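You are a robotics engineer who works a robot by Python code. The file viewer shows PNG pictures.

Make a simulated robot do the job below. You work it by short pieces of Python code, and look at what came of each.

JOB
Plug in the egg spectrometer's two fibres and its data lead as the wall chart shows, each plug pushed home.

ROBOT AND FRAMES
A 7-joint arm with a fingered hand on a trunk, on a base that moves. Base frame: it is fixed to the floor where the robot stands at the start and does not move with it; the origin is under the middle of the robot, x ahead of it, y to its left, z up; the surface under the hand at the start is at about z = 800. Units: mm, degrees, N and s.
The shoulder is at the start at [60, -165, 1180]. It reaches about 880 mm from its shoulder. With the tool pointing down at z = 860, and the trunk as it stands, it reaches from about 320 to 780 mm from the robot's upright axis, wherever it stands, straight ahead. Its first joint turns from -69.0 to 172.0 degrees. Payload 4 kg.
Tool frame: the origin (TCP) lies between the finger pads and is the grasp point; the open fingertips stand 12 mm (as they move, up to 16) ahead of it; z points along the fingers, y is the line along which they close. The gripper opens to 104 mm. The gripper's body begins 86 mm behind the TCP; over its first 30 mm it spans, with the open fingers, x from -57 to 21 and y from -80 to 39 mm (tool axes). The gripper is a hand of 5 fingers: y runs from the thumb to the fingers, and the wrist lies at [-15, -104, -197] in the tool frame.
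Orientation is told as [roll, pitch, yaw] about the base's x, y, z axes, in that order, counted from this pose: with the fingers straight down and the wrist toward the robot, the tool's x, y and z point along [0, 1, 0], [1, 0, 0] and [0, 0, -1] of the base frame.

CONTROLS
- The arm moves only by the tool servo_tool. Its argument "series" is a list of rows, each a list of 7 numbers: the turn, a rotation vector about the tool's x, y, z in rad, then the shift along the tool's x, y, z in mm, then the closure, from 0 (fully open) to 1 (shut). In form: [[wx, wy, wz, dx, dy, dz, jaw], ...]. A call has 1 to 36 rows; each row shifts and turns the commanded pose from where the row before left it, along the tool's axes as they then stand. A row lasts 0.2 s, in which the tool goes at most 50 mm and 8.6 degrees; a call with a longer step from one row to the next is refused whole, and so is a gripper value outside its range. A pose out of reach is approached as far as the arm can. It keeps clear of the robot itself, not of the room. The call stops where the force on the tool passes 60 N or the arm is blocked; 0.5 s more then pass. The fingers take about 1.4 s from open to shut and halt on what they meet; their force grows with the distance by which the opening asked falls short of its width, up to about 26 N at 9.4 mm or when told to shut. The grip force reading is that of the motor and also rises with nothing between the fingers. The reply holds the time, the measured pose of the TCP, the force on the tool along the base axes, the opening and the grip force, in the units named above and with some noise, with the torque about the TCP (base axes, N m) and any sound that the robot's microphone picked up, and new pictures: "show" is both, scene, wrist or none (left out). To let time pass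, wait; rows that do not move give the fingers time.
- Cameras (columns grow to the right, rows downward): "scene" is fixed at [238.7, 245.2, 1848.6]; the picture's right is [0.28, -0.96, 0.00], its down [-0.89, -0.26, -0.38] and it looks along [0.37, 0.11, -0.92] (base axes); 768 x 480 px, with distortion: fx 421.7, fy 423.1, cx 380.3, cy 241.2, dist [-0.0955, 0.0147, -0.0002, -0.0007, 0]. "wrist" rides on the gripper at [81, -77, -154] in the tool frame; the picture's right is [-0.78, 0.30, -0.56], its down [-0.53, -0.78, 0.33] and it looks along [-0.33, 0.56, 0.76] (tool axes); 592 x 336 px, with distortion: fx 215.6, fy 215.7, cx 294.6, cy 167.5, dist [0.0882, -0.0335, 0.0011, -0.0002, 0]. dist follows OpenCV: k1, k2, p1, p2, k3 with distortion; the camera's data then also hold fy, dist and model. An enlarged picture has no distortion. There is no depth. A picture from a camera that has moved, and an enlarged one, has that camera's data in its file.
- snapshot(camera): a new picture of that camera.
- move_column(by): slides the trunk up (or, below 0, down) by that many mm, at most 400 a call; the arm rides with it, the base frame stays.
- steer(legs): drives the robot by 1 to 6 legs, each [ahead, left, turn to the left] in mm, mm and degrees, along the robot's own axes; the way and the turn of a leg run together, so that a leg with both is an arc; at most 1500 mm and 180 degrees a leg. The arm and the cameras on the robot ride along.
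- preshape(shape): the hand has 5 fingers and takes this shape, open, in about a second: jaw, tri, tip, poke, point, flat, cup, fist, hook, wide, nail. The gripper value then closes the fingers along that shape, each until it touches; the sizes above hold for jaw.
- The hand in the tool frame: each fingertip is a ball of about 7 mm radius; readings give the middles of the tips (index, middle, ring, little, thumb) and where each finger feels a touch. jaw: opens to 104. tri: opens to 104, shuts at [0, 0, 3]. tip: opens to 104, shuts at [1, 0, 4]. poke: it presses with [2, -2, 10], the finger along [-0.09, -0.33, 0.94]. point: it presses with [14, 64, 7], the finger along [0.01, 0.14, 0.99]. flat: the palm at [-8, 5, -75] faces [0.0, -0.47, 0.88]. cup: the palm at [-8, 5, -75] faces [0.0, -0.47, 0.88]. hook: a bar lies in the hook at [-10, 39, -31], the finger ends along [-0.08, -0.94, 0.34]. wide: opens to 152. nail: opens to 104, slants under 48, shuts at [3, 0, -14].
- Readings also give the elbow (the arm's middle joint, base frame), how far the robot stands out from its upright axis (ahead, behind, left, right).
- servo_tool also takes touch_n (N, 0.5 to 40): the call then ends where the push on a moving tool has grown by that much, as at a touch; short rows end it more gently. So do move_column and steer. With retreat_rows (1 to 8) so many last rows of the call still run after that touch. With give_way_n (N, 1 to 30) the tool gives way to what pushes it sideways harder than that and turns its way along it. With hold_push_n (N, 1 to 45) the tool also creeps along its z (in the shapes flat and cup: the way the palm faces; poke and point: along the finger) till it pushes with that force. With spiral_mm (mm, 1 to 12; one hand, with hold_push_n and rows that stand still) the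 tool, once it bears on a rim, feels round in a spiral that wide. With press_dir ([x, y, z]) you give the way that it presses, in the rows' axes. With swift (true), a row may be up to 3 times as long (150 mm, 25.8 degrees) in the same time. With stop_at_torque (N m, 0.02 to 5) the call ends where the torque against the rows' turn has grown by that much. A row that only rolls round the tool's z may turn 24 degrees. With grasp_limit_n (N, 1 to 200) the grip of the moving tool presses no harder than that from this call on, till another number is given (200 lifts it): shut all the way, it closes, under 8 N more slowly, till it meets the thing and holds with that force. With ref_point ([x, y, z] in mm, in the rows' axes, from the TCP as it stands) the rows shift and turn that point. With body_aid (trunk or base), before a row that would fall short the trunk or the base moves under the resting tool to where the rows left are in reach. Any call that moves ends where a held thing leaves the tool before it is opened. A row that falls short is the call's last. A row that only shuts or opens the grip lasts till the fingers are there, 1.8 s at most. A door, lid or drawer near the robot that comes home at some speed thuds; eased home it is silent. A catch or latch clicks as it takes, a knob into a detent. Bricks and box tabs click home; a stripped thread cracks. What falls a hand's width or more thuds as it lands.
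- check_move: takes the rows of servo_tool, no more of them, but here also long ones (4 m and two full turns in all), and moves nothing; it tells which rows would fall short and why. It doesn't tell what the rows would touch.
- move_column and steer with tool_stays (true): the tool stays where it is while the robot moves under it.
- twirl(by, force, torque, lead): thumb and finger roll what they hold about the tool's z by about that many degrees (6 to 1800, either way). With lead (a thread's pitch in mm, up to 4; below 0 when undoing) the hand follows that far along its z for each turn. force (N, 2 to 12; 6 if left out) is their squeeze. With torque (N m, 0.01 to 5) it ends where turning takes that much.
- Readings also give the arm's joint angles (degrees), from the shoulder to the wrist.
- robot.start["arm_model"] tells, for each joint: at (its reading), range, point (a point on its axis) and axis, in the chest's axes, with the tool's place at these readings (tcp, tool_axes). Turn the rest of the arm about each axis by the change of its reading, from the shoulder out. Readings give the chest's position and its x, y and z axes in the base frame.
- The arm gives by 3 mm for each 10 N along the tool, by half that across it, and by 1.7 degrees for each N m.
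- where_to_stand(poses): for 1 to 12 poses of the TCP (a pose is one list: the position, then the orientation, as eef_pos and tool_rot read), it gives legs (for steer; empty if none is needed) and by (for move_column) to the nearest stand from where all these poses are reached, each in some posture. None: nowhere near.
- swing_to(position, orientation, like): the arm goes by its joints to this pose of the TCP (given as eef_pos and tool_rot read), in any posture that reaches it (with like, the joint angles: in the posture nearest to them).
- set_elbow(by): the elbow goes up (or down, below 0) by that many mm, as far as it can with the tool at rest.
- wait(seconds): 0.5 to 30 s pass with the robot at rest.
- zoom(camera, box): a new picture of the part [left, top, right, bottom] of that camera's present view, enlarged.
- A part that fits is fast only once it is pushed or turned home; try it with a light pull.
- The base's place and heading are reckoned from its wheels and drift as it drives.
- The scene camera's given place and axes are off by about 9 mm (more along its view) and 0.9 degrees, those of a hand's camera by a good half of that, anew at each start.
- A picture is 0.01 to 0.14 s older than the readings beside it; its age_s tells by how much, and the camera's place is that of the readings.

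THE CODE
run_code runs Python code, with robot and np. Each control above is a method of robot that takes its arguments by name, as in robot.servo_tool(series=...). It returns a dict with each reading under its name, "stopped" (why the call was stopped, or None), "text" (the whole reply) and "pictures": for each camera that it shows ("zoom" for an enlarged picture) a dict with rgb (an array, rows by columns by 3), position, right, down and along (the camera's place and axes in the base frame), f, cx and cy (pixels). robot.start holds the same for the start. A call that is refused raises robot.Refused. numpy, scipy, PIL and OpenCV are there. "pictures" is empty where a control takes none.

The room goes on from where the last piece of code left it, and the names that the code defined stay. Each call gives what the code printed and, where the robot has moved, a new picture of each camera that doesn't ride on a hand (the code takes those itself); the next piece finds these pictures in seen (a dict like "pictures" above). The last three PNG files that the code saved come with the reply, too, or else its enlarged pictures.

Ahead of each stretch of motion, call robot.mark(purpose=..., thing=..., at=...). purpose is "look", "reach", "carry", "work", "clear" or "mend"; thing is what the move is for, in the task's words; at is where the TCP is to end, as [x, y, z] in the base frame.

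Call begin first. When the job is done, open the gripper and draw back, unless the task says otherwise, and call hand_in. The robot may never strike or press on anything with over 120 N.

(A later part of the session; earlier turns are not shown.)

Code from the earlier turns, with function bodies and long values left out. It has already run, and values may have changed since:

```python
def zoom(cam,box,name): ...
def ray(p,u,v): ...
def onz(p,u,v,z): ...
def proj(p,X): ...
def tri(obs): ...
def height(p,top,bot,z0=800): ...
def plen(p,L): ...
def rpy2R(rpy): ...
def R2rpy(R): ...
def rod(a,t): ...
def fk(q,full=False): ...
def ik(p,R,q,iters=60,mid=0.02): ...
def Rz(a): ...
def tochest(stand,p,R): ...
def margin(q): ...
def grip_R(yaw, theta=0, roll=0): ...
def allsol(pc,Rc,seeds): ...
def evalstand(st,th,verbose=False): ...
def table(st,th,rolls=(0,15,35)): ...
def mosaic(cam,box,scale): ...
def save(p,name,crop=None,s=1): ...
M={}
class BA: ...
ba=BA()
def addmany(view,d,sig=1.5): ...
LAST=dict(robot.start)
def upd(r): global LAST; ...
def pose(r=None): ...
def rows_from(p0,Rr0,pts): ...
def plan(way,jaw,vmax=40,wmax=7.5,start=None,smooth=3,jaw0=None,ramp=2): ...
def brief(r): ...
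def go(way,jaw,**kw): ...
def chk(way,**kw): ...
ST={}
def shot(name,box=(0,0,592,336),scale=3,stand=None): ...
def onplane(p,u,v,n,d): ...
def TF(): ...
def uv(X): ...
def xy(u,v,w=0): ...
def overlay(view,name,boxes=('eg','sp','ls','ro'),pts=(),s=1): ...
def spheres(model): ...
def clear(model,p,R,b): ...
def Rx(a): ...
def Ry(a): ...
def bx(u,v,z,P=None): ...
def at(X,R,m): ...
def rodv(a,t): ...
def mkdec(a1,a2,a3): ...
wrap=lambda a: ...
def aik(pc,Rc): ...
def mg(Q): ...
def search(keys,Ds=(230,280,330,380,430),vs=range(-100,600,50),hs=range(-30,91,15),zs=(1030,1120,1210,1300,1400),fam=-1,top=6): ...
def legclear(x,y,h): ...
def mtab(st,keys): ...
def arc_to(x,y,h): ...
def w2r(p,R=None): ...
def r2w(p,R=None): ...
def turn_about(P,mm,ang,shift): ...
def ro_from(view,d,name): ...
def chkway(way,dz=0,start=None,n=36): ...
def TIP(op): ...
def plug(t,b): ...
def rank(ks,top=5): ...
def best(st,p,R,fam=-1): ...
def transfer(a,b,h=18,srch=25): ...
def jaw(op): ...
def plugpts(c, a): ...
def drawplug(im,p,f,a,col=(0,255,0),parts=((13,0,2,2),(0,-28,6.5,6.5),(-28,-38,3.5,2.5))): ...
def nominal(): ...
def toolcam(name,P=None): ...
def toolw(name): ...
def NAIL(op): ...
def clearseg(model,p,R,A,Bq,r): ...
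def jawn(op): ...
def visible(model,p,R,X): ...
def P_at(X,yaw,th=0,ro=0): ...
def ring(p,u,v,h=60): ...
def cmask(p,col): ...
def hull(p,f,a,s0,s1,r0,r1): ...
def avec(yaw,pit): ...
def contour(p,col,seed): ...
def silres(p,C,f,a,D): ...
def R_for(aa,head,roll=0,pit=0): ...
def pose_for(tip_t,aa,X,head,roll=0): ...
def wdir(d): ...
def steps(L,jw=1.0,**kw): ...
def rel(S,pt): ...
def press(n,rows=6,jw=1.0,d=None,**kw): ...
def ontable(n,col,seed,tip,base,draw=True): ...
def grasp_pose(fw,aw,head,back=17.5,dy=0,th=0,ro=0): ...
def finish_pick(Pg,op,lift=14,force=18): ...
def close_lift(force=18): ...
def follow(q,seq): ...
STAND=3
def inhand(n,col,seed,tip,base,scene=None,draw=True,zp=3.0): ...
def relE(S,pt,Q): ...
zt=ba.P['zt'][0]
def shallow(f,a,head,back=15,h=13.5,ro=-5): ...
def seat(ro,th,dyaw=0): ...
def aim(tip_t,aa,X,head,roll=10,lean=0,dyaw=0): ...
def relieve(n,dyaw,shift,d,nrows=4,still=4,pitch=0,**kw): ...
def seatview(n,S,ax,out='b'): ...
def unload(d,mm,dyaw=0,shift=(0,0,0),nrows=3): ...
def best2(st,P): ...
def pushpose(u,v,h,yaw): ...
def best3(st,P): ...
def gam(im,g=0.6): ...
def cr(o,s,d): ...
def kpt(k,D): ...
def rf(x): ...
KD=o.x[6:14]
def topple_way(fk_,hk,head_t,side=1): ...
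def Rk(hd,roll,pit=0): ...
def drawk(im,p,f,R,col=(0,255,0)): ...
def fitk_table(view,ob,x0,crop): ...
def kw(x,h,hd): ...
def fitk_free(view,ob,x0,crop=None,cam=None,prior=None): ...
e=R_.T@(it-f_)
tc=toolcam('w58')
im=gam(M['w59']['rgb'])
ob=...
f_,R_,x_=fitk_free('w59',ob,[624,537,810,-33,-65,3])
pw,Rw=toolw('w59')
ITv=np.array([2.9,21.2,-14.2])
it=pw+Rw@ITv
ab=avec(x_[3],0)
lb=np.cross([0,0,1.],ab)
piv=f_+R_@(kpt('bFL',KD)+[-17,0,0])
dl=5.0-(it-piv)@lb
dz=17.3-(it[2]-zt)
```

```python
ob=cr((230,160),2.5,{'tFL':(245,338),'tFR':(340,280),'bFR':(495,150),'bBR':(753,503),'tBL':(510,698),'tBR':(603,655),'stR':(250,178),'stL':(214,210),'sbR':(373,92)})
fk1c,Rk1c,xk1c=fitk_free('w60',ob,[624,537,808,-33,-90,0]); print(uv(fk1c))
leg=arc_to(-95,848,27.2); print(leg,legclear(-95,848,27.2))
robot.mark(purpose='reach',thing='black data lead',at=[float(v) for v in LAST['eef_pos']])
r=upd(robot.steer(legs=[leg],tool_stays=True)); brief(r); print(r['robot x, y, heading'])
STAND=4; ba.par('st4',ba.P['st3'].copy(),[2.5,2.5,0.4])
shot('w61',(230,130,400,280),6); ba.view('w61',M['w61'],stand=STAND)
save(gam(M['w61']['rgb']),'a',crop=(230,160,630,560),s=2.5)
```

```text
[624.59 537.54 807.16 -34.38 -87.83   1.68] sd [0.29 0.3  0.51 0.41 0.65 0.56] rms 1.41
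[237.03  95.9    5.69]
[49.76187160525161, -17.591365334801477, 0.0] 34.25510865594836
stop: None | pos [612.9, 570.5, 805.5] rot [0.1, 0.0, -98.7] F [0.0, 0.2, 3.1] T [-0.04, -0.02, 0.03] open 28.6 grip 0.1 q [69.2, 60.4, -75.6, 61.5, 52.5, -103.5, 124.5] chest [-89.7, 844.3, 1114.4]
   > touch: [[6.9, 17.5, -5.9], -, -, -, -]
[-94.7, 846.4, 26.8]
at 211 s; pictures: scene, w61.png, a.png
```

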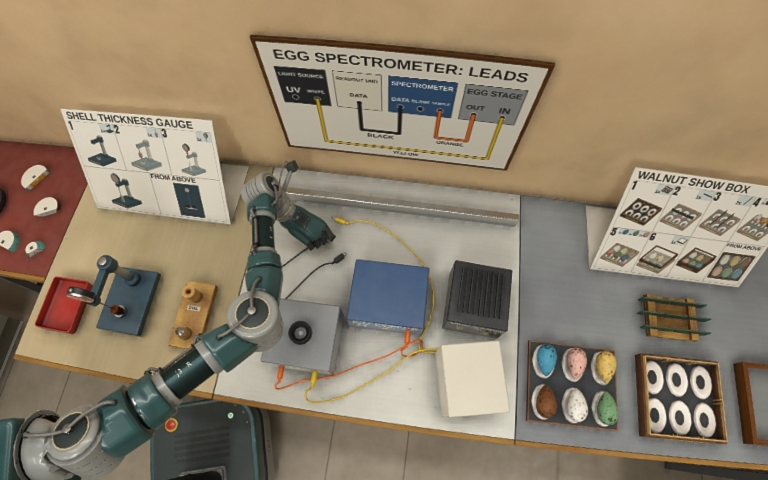

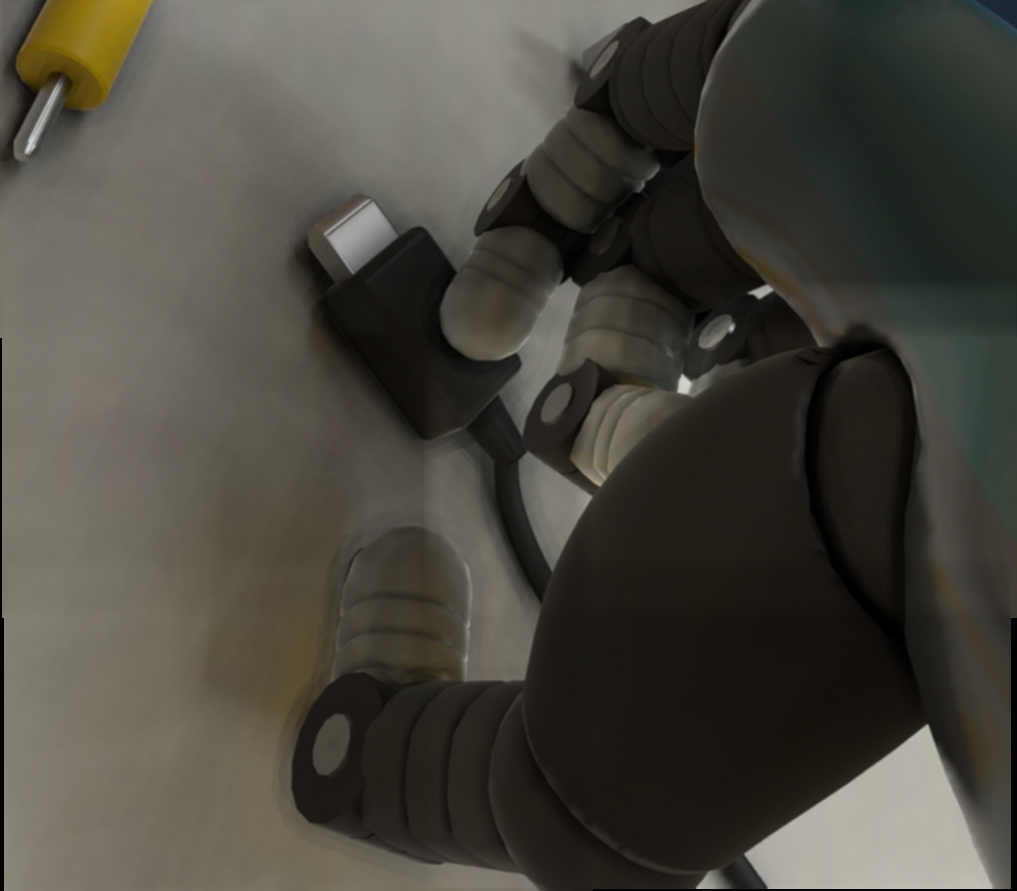

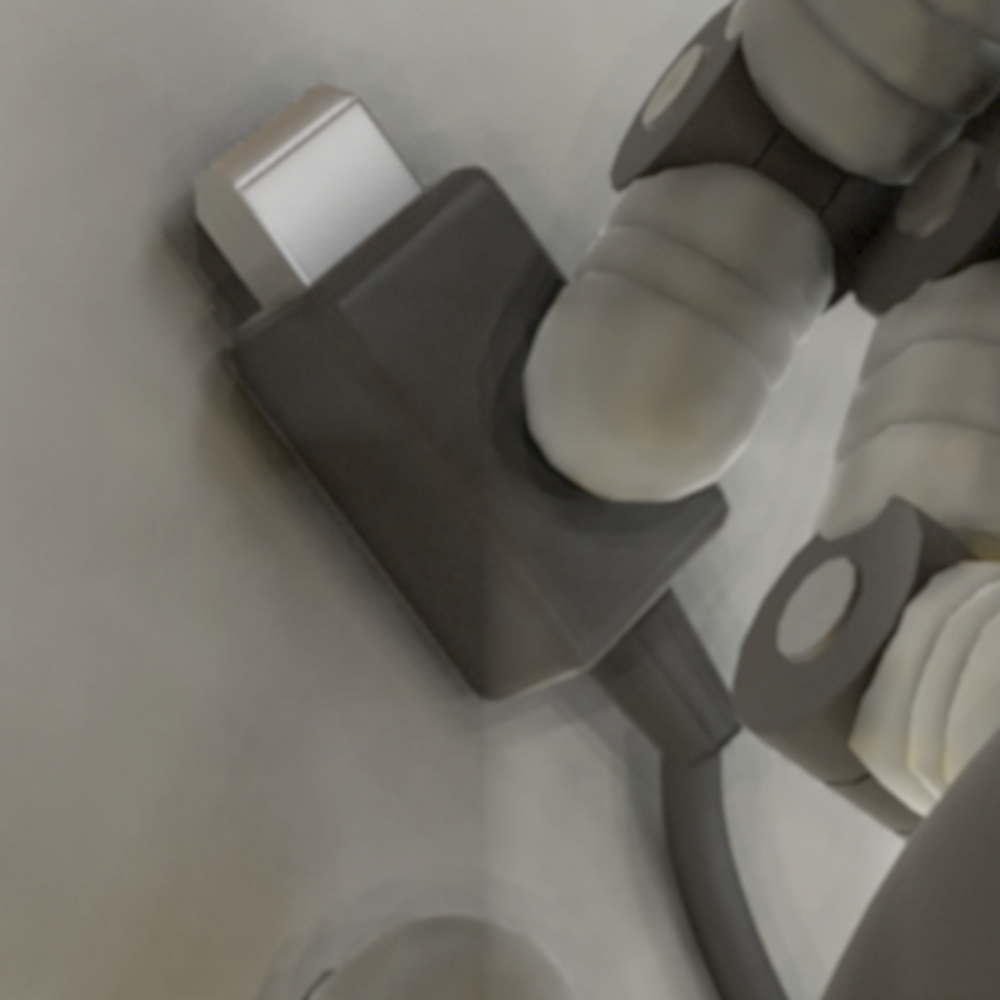

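```python
ob=cr((230,160),2.5,{'tFL':(228,348),'tFR':(325,290),'bFR':(478,158),'bBR':(733,513),'tBL':(490,706),'tBR':(583,667),'stR':(235,188),'stL':(197,220),'sbR':(357,98)})
def flatprior(f,R): return np.array([(f[2]-zt-5.4)/0.3,R[2,0]*57.3/0.5,(R[2,2])*57.3/0.7])
fk1c,Rk1c,xk1c=fitk_free('w61',ob,[624,537,808,-33,-90,0],(230,160,630,560),prior=flatprior); print(uv(fk1c))
pw,Rw=toolw('w61'); ab=avec(xk1c[3],0); lb=np.cross([0,0,1.],ab)
def kcoord(X,f=None): e=X-(fk1c if f is None else f); return np.array([-e@ab,e@lb+KD[2]/2,X[2]-zt]).round(1)
print('index (behind,x,h)',kcoord(pw+Rw@ITv),'touch',kcoord(pw+Rw@np.array([5,16.8,-7])),'thumb',kcoord(pw+Rw@np.array([2,-22.4,-15])))
print('tool by picture - by reading',pw-r2w(*pose())[0])
hk=xk1c[3]
for hd in(hk,hk+4,hk+8):
    P=w2r(*P_at(fk1c-18*ab+[0,0,10],hd)); print(round(hd,1),[round(best2((-89.7,844.3,26.8,z),P)[0]) for z in(1115,1160,1200)])
    chkway([P])
```

```text
[625.31 537.38 806.8  -33.81 -88.74   0.09] sd [0.15 0.16 0.26 0.31 0.48 0.36] rms 1.5
[237.72  95.62   5.33]
index (behind,x,h) [15.2  5.1 18.9] touch [15.1  9.9 11.7] thumb [34.4 44.2 19.5]
tool by picture - by reading [-1.25 -1.53  0.65]
-33.8 [18, 22, 24]
dz 0 rows->way [0] 
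     every row is in reach
-29.8 [20, 23, 27]
dz 0 rows->way [0] 
     every row is in reach
-25.8 [21, 25, 28]
dz 0 rows->way [0] 
     every row is in reach
at 211 s; pictures: scene, fk.png
```

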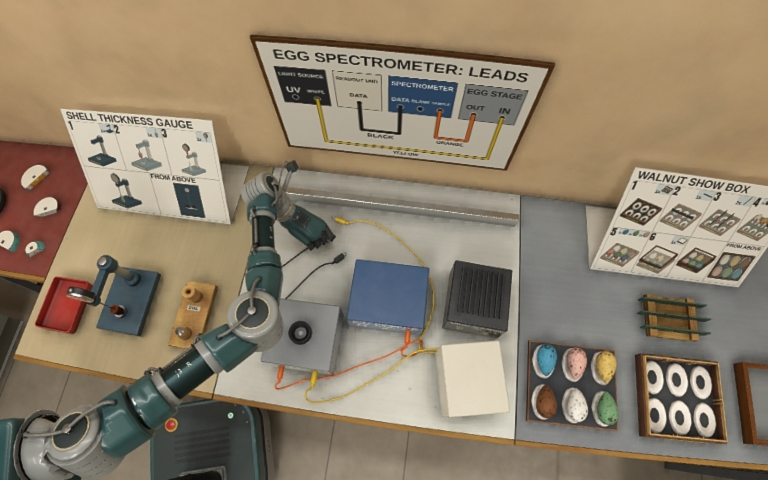

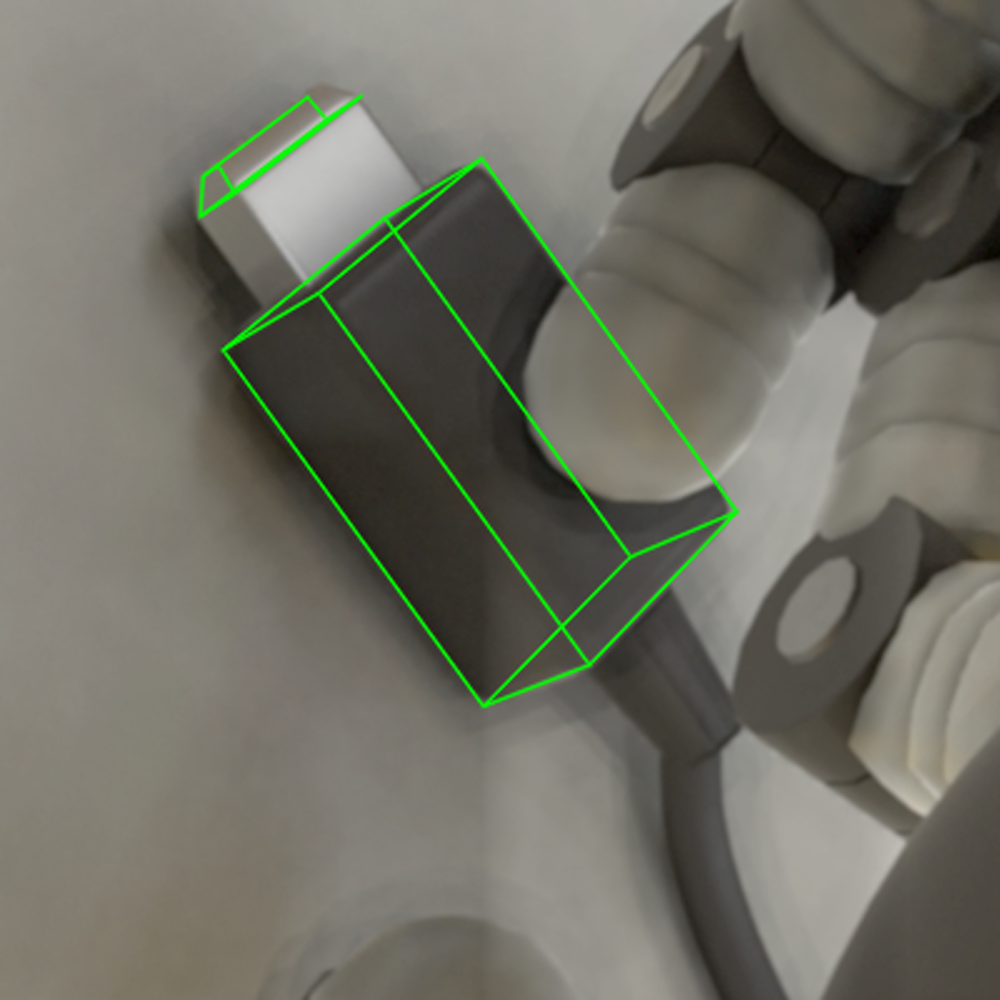

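```python
tc=toolcam('w61'); iv=onz(tc,490,312,-14.2); tv=onz(tc,405.5,590,-15.0); print(iv,tv,kcoord(pw+Rw@iv))
def itip(op): return np.array([3.6,np.interp(op,[6,9.1,17.2,28.8],[9.3,11.5,15.5,20.6]),-14.2])
def cage_rows(view,fk_,hk_,back,x_idx,op0,op1,n=5,dyaw=1.0):
    pw,Rw=toolw(view); a=avec(hk_,0); l=np.cross([0,0,1.],a)
    X0=pw+Rw@itip(op0); X1=fk_-back*a+l*(x_idx-KD[2]/2); X1[2]=X0[2]
    h0=np.degrees(np.arctan2(Rw[1,0],Rw[0,0])); pts=[]
    for i in range(1,n+1):
        t=i/n; op=op0+(op1-op0)*t; R=Rz((hk_+dyaw-h0)*t)@Rw; pts.append((X0+(X1-X0)*t-R@itip(op),R,jawn(op)))
    return rows_from(pw,Rw,pts)
rows=cage_rows('w61',fk1c,hk,18.3,0.5,28.6,12.6,n=5); print(np.round(rows,2))
print(robot.check_move(series=rows)['text'][:100])
robot.mark(purpose='reach',thing='black data lead',at=[float(v) for v in w2r(*P_at(fk1c-18*ab+[0,0,2],hk))[0]])
r=upd(robot.servo_tool(series=rows)); brief(r); print(r['fingertips'])
shot('w62',(230,130,400,280),6); ba.view('w62',M['w62'],stand=STAND)
save(gam(M['w62']['rgb']),'a',crop=(230,220,630,620),s=2.5)
```

```text
[  3.44  19.62 -14.2 ] [  3.41 -23.37 -15.  ] [15.4  6.7 18.9]
[[-0.   -0.    0.08  0.51  1.87  0.    0.76]
 [-0.   -0.    0.08  0.46  1.96  0.    0.79]
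 [-0.   -0.    0.08  0.41  2.03  0.    0.82]
 [-0.   -0.    0.08  0.36  2.18  0.    0.85]
 [-0.   -0.    0.08  0.31  2.35  0.    0.88]]
every row is in reach
fingertips at the last pose, as now bent (base frame): [[602.0, 541.0, 819.0],
stop: None | pos [610.2, 559.4, 806.5] rot [-0.2, 0.2, -122.7] F [1.1, 0.0, 0.1] T [0.01, -0.01, -0.03] open 12.8 grip 0.1 q [70.9, 52.3, -71.7, 41.7, 54.5, -110.3, 134.6] chest [-89.8, 844.3, 1114.4]
   > touch: [[5.9, 10.3, -6.5], -, -, -, -]
   > joints allow a turn about the tool's z of: [10.0, -210.0]
[[3.1, 12.7, -14.3], [-9.0, -4.9, -46.8], [-24.0, -7.0, -55.0], [-36.1, -7.9, -62.5], [2.4, -13.8, -14.6]]
at 213 s; pictures: scene, w62.png, a.png
```

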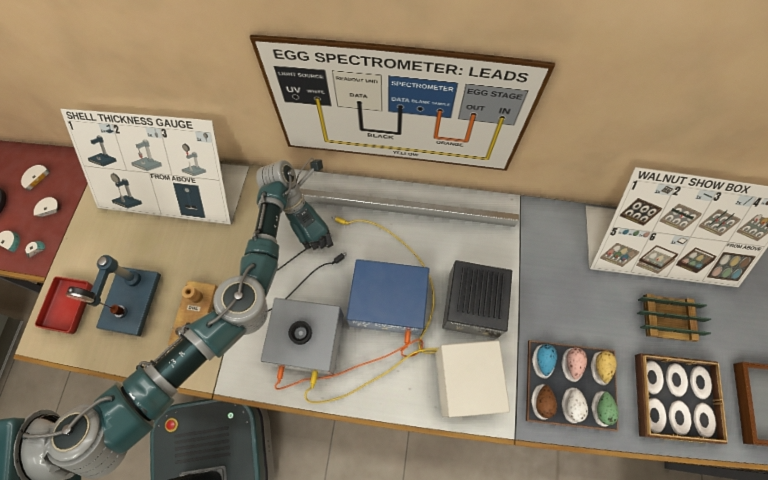

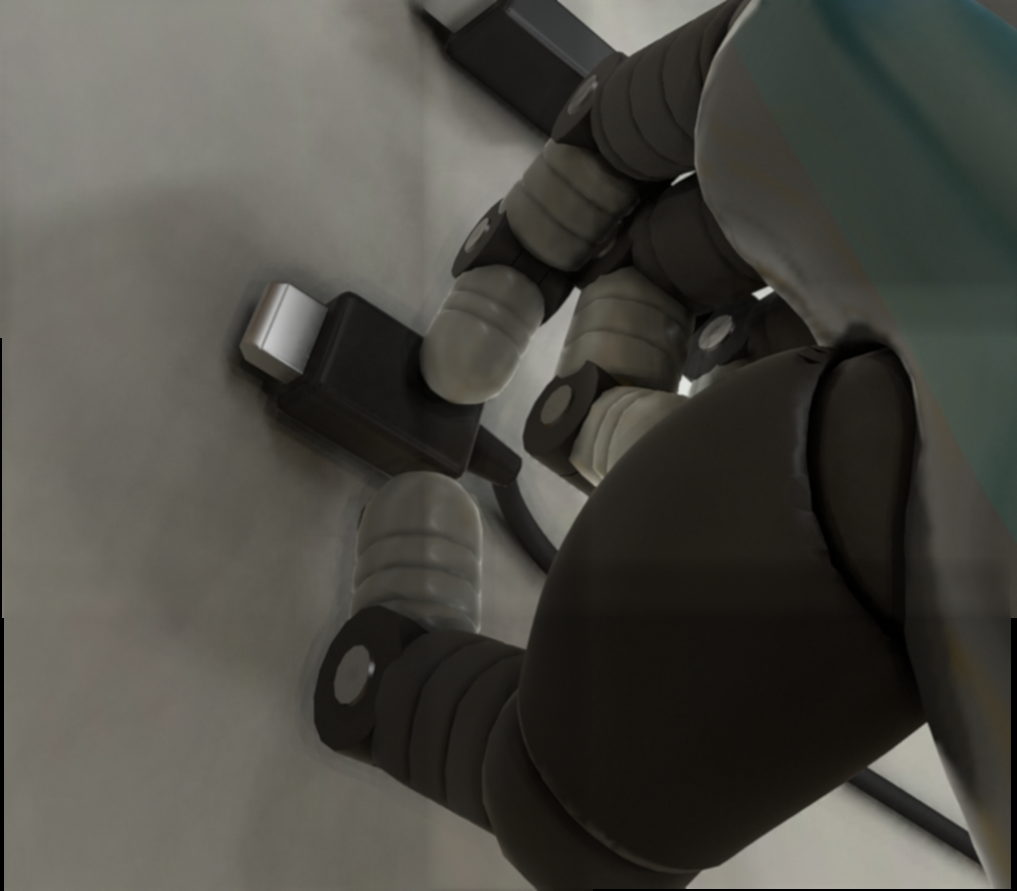

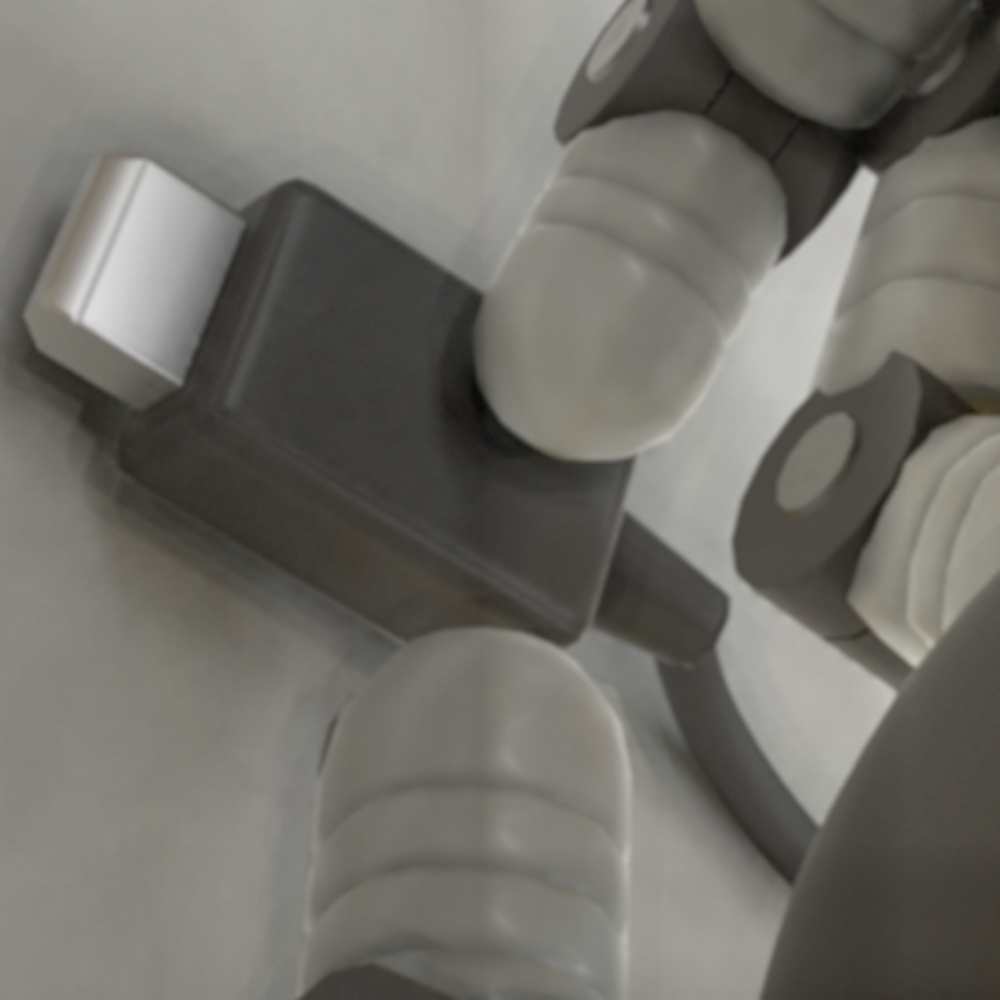

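```python
ob=cr((230,220),2.5,{'tFL':(112,462),'tFR':(212,412),'bFR':(293,172),'tBR':(578,650),'stR':(80,320),'stL':(42,352),'sbR':(147,160)})
fk1c,Rk1c,xk1c=fitk_free('w62',ob,[624,537,808,-33,-90,0],(230,220,630,620),prior=lambda f,R:np.array([(f[2]-zt-5.5)/0.4])); print(uv(fk1c))
pw,Rw=toolw('w62'); hk=xk1c[3]; ab=avec(hk,0); lb=np.cross([0,0,1.],ab)
tc=toolcam('w62'); iv=onz(tc,230+602/2.5,220+335/2.5,-14.2); tv=onz(tc,230+474/2.5,220+787/2.5,-15.0)
print(iv,tv,'index',kcoord(pw+Rw@iv),'thumb',kcoord(pw+Rw@tv),'tool heading',np.degrees(np.arctan2(Rw[1,0],Rw[0,0])))
```

```text
[624.5  536.4  807.12 -34.03 -84.29  -1.  ] sd [0.24 0.1  0.35 0.42 0.84 0.69] rms 1.49
[236.77  94.78   5.65]
[  4.34  11.82 -14.2 ] [  3.87 -15.99 -15.  ] index [17.4  2.7 19.3] thumb [18.4 30.5 20.1] tool heading -32.88886497304197
at 213 s; pictures: fk.png
```

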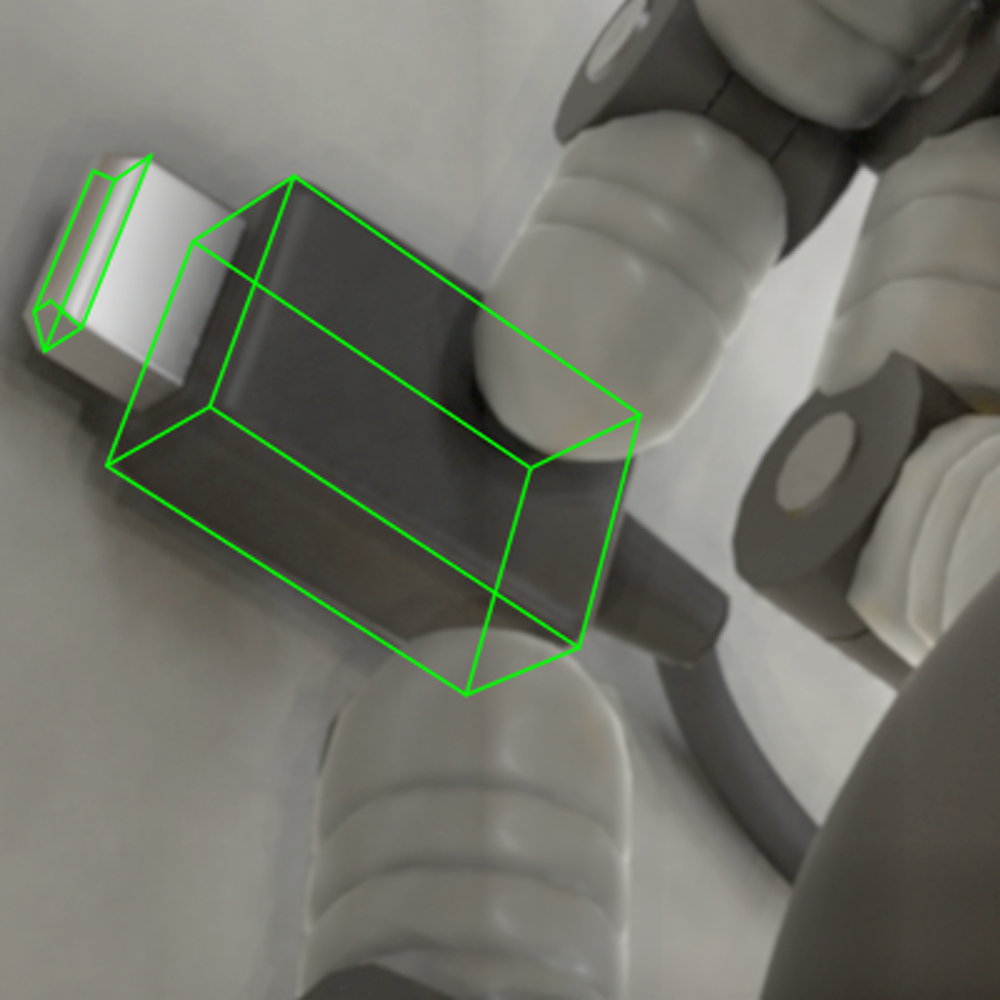

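```python
def itip(op): return np.array([4.0,np.interp(op,[0,6,12.7,28.8],[5.7,8.7,11.8,19.6]),-14.2])
X0=pw+Rw@itip(12.7)
seq=[(9,5,0,-0.4),(5.3,6.5,0,-0.8),(1.5,6.5,0,-0.8),(1.5,0,-0.5,-0.8),(1.5,-1,-2.6,-1.5)]
pts=[]
for op,ro,dx,dz in seq:
    R=Rw@rod([1,0,0],np.radians(ro)); pts.append((X0+lb*dx+[0,0,dz]-R@itip(op),R,jawn(op)))
rows=rows_from(pw,Rw,pts); print(np.round(rows,2)); t=robot.check_move(series=rows)['text']; print(t[:100])
if 'every row' in t:
    r=upd(robot.servo_tool(series=rows)); brief(r); print(r['fingertips'])
    shot('w63',(230,130,400,280),6); ba.view('w63',M['w63'],stand=STAND)
    save(gam(M['w63']['rgb']),'a',crop=(230,220,630,620),s=2.5)
```

```text
[[ 0.09 -0.   -0.    0.    0.51 -0.53  0.91]
 [ 0.03  0.    0.    0.    1.4   0.18  0.95]
 [ 0.    0.    0.   -0.    1.9  -0.    0.99]
 [-0.11 -0.   -0.   -0.01  2.15  0.58  0.99]
 [-0.02 -0.    0.   -0.04  2.35  0.81  0.99]]
every row is in reach
fingertips at the last pose, as now bent (base frame): [[603.0, 541.0, 818.0],
stop: stopped in row 5: the held thing left the tool; the commanded pose is now the measured one | pos [606.8, 553.9, 804.3] rot [0.2, -0.7, -122.6] F [0.4, -0.4, 0.2] T [-0.05, 0.01, -0.03] open 0.2 grip 23.0 q [70.1, 53.1, -71.2, 43.0, 53.9, -110.8, 134.9] chest [-89.8, 844.2, 1114.4]
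   > joints allow a turn about the tool's z of: [10.0, -210.0]
   > stopped in row 5: the held thing left the tool; the commanded pose is now the measured one
[[3.3, 4.5, -14.7], [-8.2, -4.2, -51.3], [-25.3, -6.9, -60.0], [-36.1, -7.4, -66.3], [2.7, -5.1, -15.7]]
at 214 s; pictures: scene, w63.png, a.png
```

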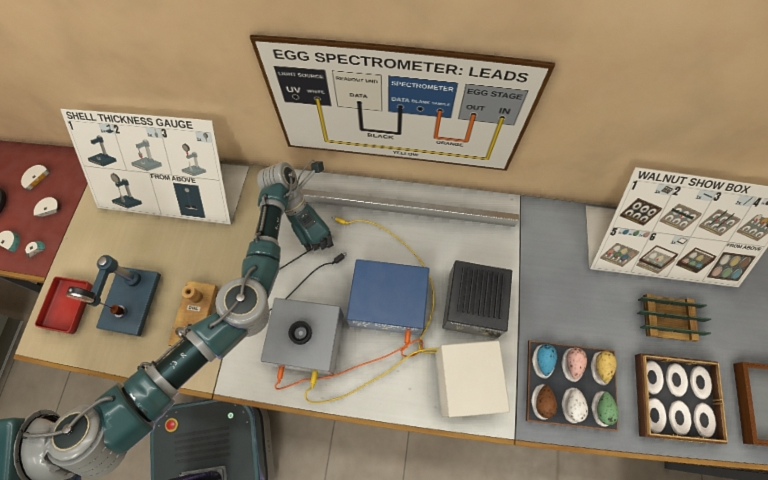

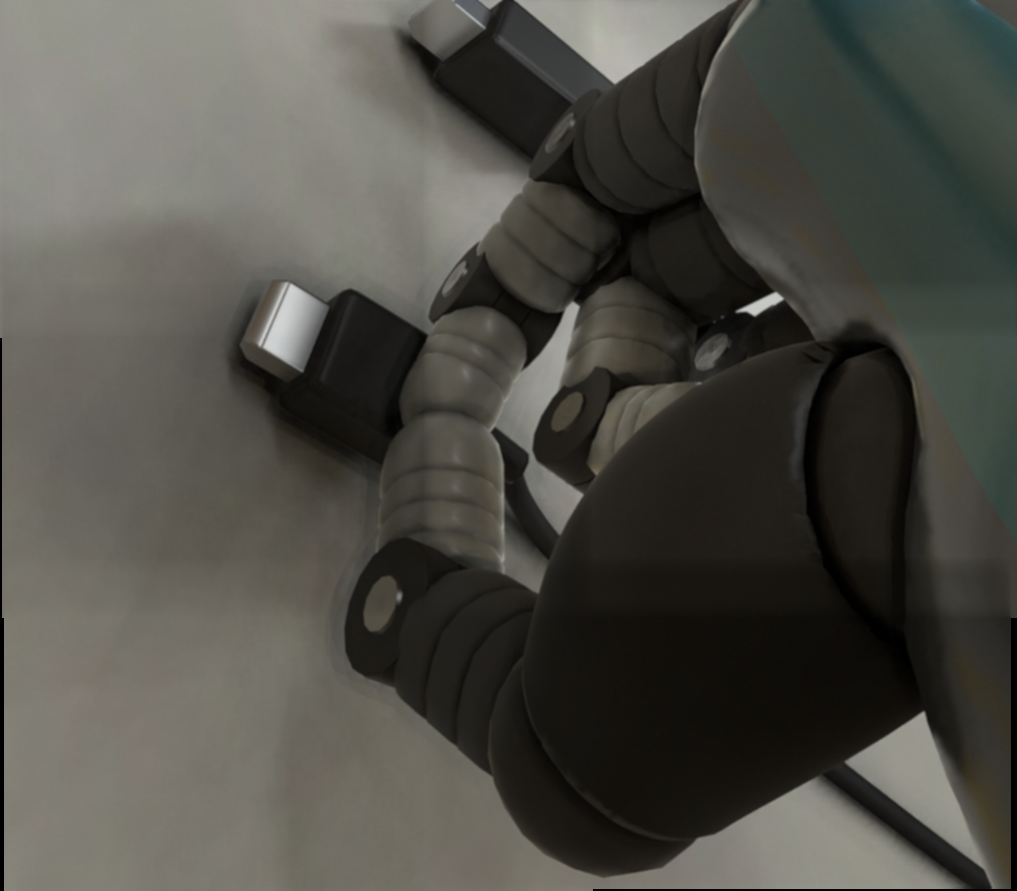

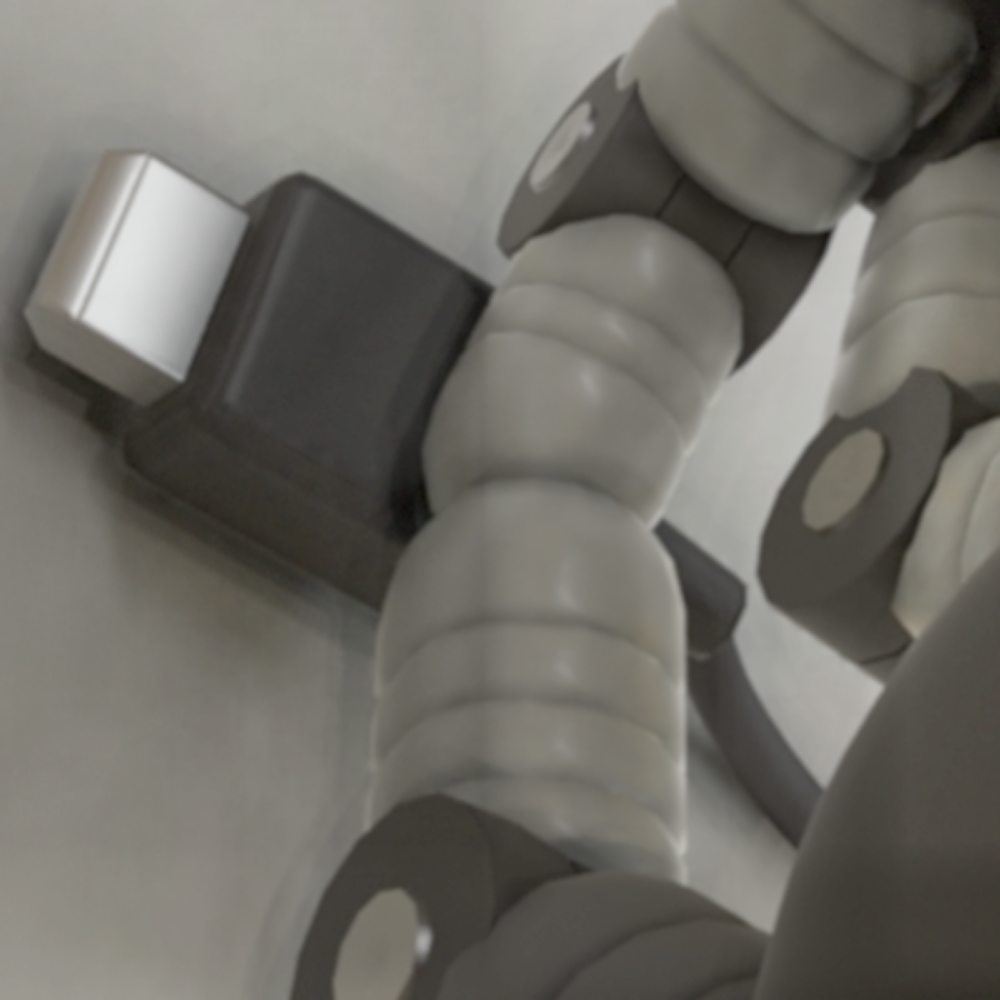

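```python
ob=cr((230,220),2.5,{'tFL':(116,465),'tFR':(212,408),'bFR':(298,166),'stR':(78,316),'stL':(42,350),'sbR':(148,155)})
def edgeres(p,A,B,px):
    a,b=proj(p,A),proj(p,B); d=(b-a)/np.linalg.norm(b-a); e=np.array(px)-a; return d[0]*e[1]-d[1]*e[0]
p63=ba.camd('w63')
def pri(f,R):
    e1=edgeres(p63,f+R@kpt('bFR',KD),f+R@kpt('bBR',KD),(230+490/2.5,220+288/2.5)); e2=edgeres(p63,f+R@kpt('tFL',KD),f+R@kpt('tBL',KD),(230+378/2.5,220+610/2.5))
    return np.array([(f[2]-zt-5.5)/0.4,e1,e2,R[2,0]*57.3/2])
fk1c,Rk1c,xk1c=fitk_free('w63',ob,[621,531,808,-33,-90,0],(230,220,630,620),prior=pri); print(uv(fk1c))
pw,Rw=toolw('w63'); hk=xk1c[3]; ab=avec(hk,0); lb=np.cross([0,0,1.],ab)
print('index',kcoord(pw+Rw@np.array([3.6,3.6,-14.7])),'thumb',kcoord(pw+Rw@np.array([3.3,-6.3,-15.7])),'mid',kcoord(pw+Rw@np.array([4,-2.1,-14.6])),'tool heading',np.degrees(np.arctan2(Rw[1,0],Rw[0,0])))
```

```text
[620.02 531.4  807.19 -32.99 -86.6    1.98] sd [0.24 0.12 0.37 0.45 0.74 0.81] rms 1.56
[231.55  90.57   5.72]
index [18.4 11.6 19.2] thumb [18.7 21.5 20. ] mid [18.  17.3 19. ] tool heading -32.84750167272257
at 214 s; pictures: fk.png
```

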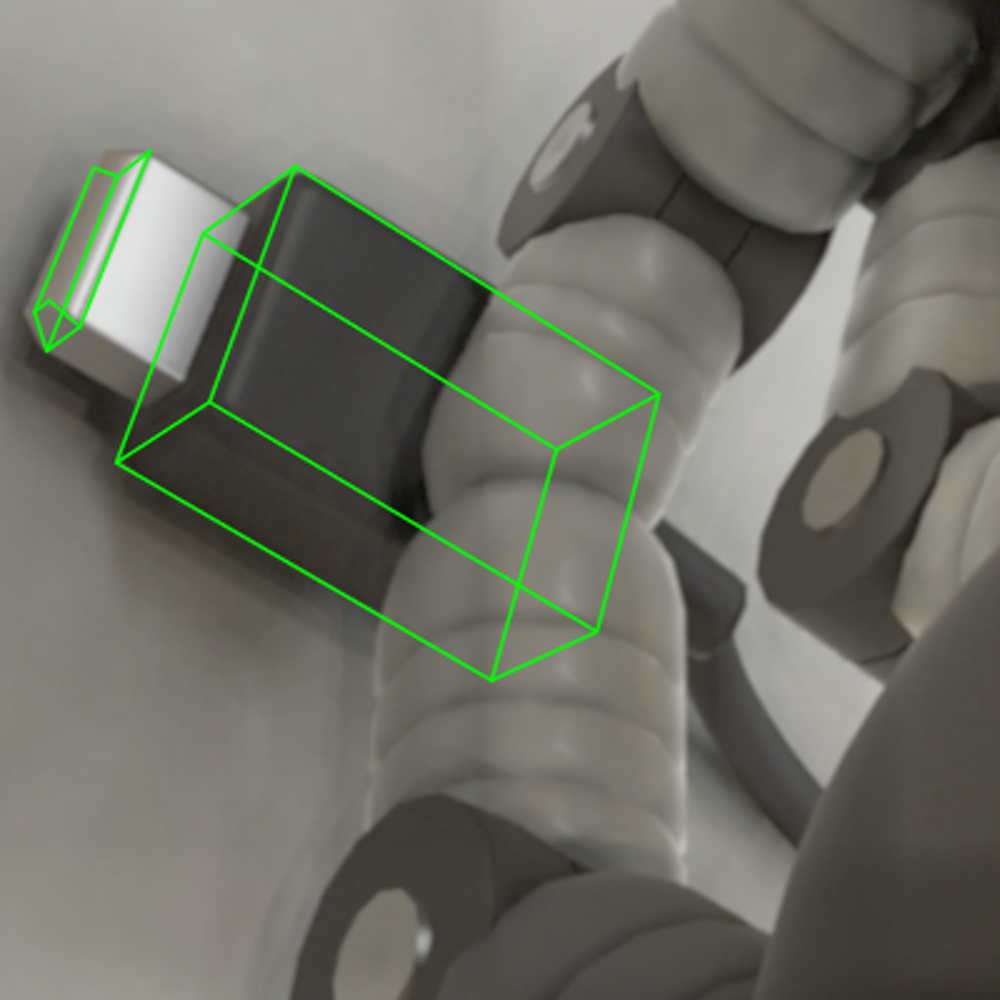

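```python
r=steps([-lb*2.3+[0,0,0.5],-lb*3.5,-lb*3.5+[0,0,-0.5]],jw=1.0,grasp_limit_n=5)
shot('w64',(230,130,400,280),6); ba.view('w64',M['w64'],stand=STAND)
save(gam(M['w64']['rgb']),'a',crop=(200,240,600,640),s=2.5); print(r['fingertips'])
```

```text
stop: None | pos [603.1, 545.7, 804.8] rot [0.2, -0.6, -122.6] F [0.3, -0.2, 2.2] T [-0.04, -0.05, -0.01] open 0.2 grip 5.0 q [69.3, 54.8, -70.8, 45.1, 54.3, -110.9, 135.2] chest [-89.9, 844.2, 1114.4]
   > joints allow a turn about the tool's z of: [20.0, -210.0]
[[3.6, 5.7, -13.3], [-7.9, -1.8, -58.3], [-25.4, -4.7, -65.0], [-36.6, -4.9, -69.5], [1.5, -6.3, -15.5]]
at 216 s; pictures: scene, w64.png, a.png
```

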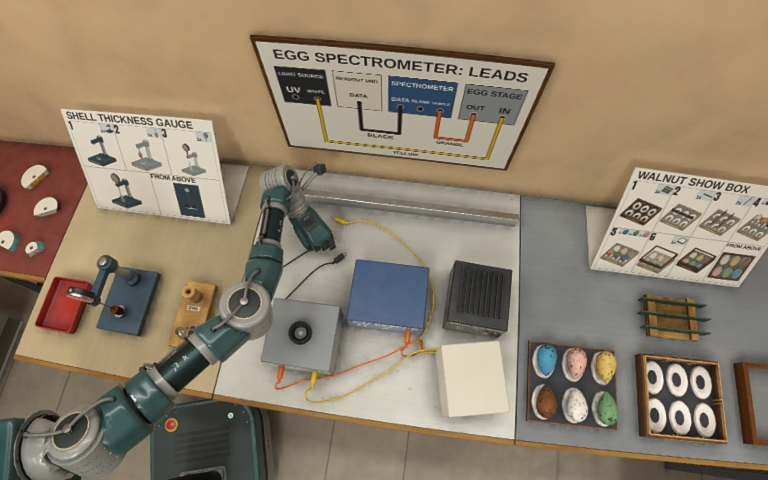

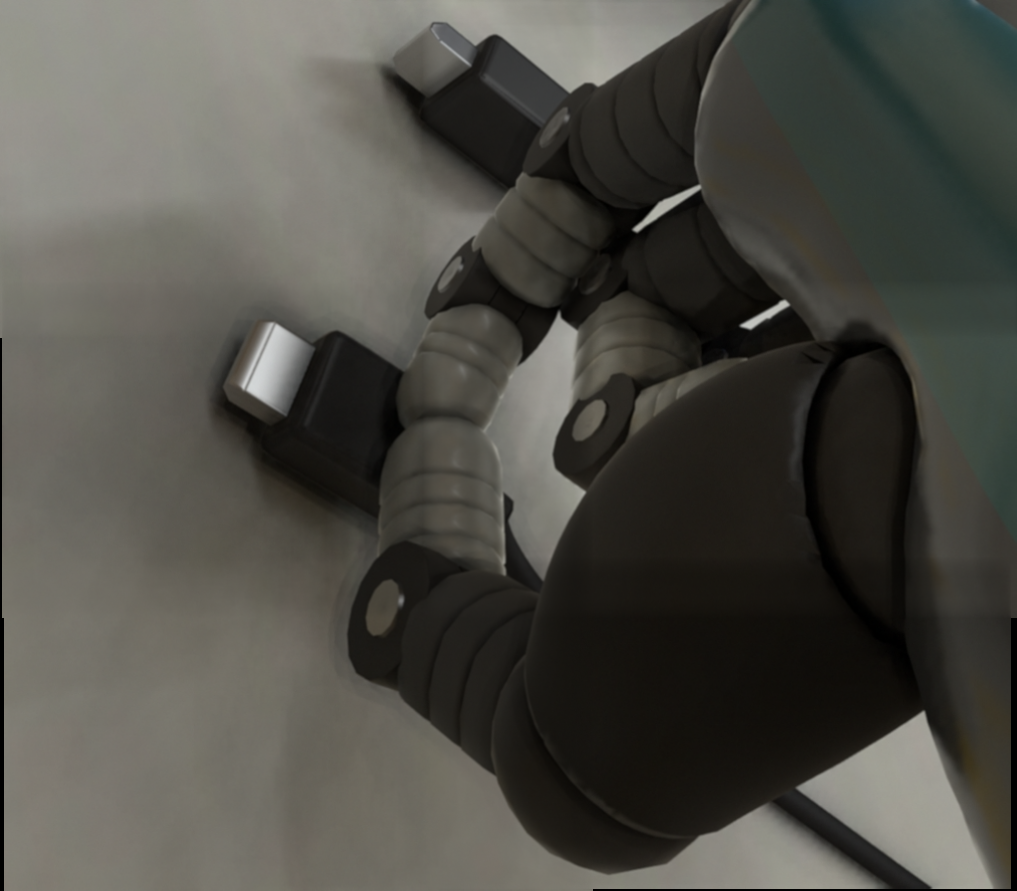

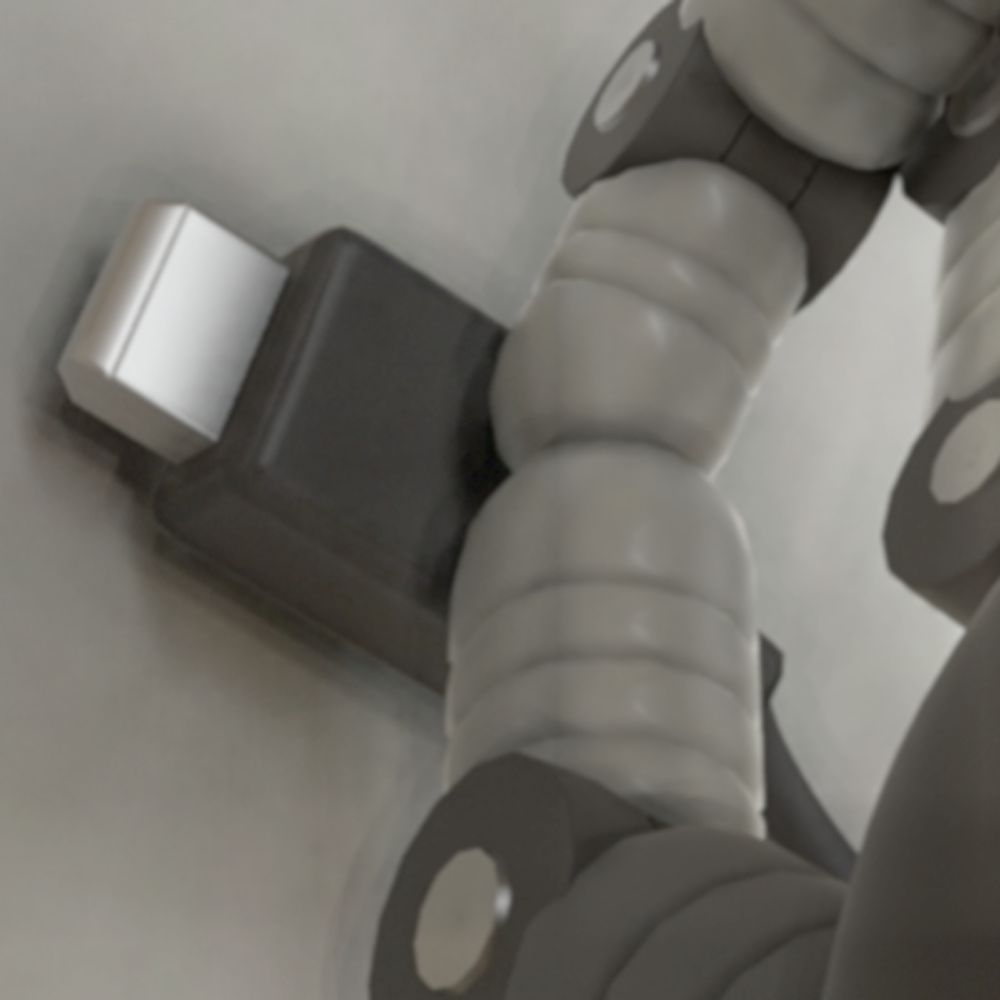

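```python
def fitflat(view,o,d,eR,eL,x0=None,show=True):
    ob=cr(o,2.5,d); p=ba.camd(view)
    def pri(f,R):
        e1=edgeres(p,f+R@kpt('bFR',KD),f+R@kpt('bBR',KD),(o[0]+eR[0]/2.5,o[1]+eR[1]/2.5)); e2=edgeres(p,f+R@kpt('tFL',KD),f+R@kpt('tBL',KD),(o[0]+eL[0]/2.5,o[1]+eL[1]/2.5))
        return np.array([(f[2]-zt-5.5)/0.4,e1,e2,R[2,0]*57.3/2])
    return fitk_free(view,ob,xk1c if x0 is None else x0,(*o,o[0]+400,o[1]+400) if show else None,prior=pri)
fk1c,Rk1c,xk1c=fitflat('w64',(200,240),{'tFL':(148,518),'tFR':(248,468),'bFR':(342,220),'stR':(113,376),'stL':(70,400),'sbR':(186,206)},(505,328),(445,695))
pw,Rw=toolw('w64'); hk=xk1c[3]; ab=avec(hk,0); lb=np.cross([0,0,1.],ab)
print('mid',kcoord(pw+Rw@np.array([4,-2.1,-14.6])),'tool heading',np.degrees(np.arctan2(Rw[1,0],Rw[0,0])))
```

```text
[618.97 530.57 807.   -34.09 -86.56   0.55] sd [0.23 0.11 0.36 0.43 0.71 0.81] rms 1.61
mid [18.1  9.7 18.1] tool heading -32.95866630178951
at 216 s; pictures: fk.png
```

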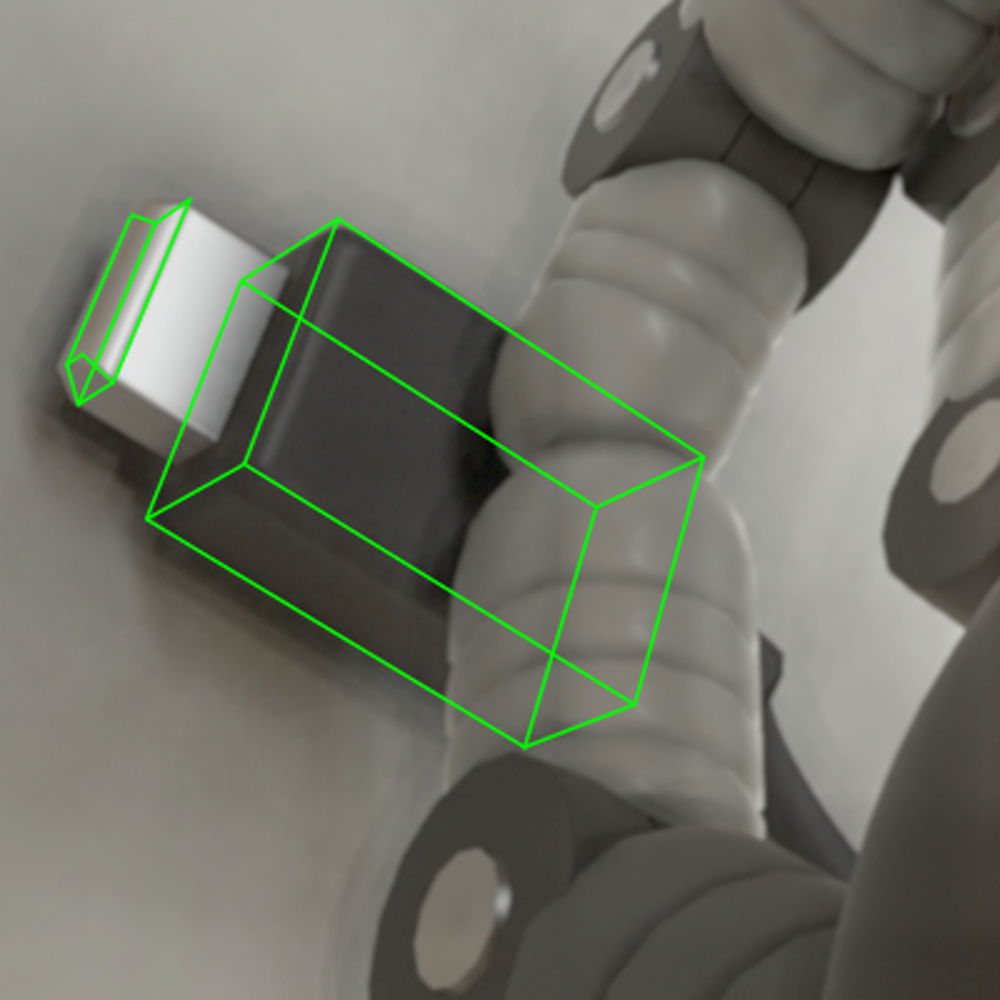

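```python
rows=[[0,0,0,0,1.5,0,1.0]]+[[0,0,0,0,0,0,jawn(o_)] for o_ in(5.5,9,12.5,12.5,12.5,12.5)]
r=upd(robot.servo_tool(series=rows,hold_push_n=4)); brief(r); print(r['fingertips'])
shot('w65',(230,130,400,280),6); ba.view('w65',M['w65'],stand=STAND)
save(gam(M['w65']['rgb']),'a',crop=(200,240,600,640),s=2.5)
```

```text
stop: None | pos [600.2, 543.8, 805.3] rot [0.2, -0.6, -122.6] F [0.6, -0.1, 1.4] T [-0.04, 0.0, 0.0] open 13.7 grip 0.1 q [69.1, 55.2, -70.7, 45.7, 54.4, -110.9, 135.4] chest [-89.9, 844.1, 1114.4]
   > mean force: [-0.06, -0.11, 1.04]
   > touch: [-, -, -, -, [-1.5, -10.0, -7.6]]
   > joints allow a turn about the tool's z of: [20.0, -210.0]
[[3.0, 13.7, -13.3], [-8.6, -4.4, -47.3], [-24.3, -6.8, -54.7], [-35.7, -8.4, -61.7], [2.7, -14.7, -15.0]]
at 218 s; pictures: scene, w65.png, a.png
```

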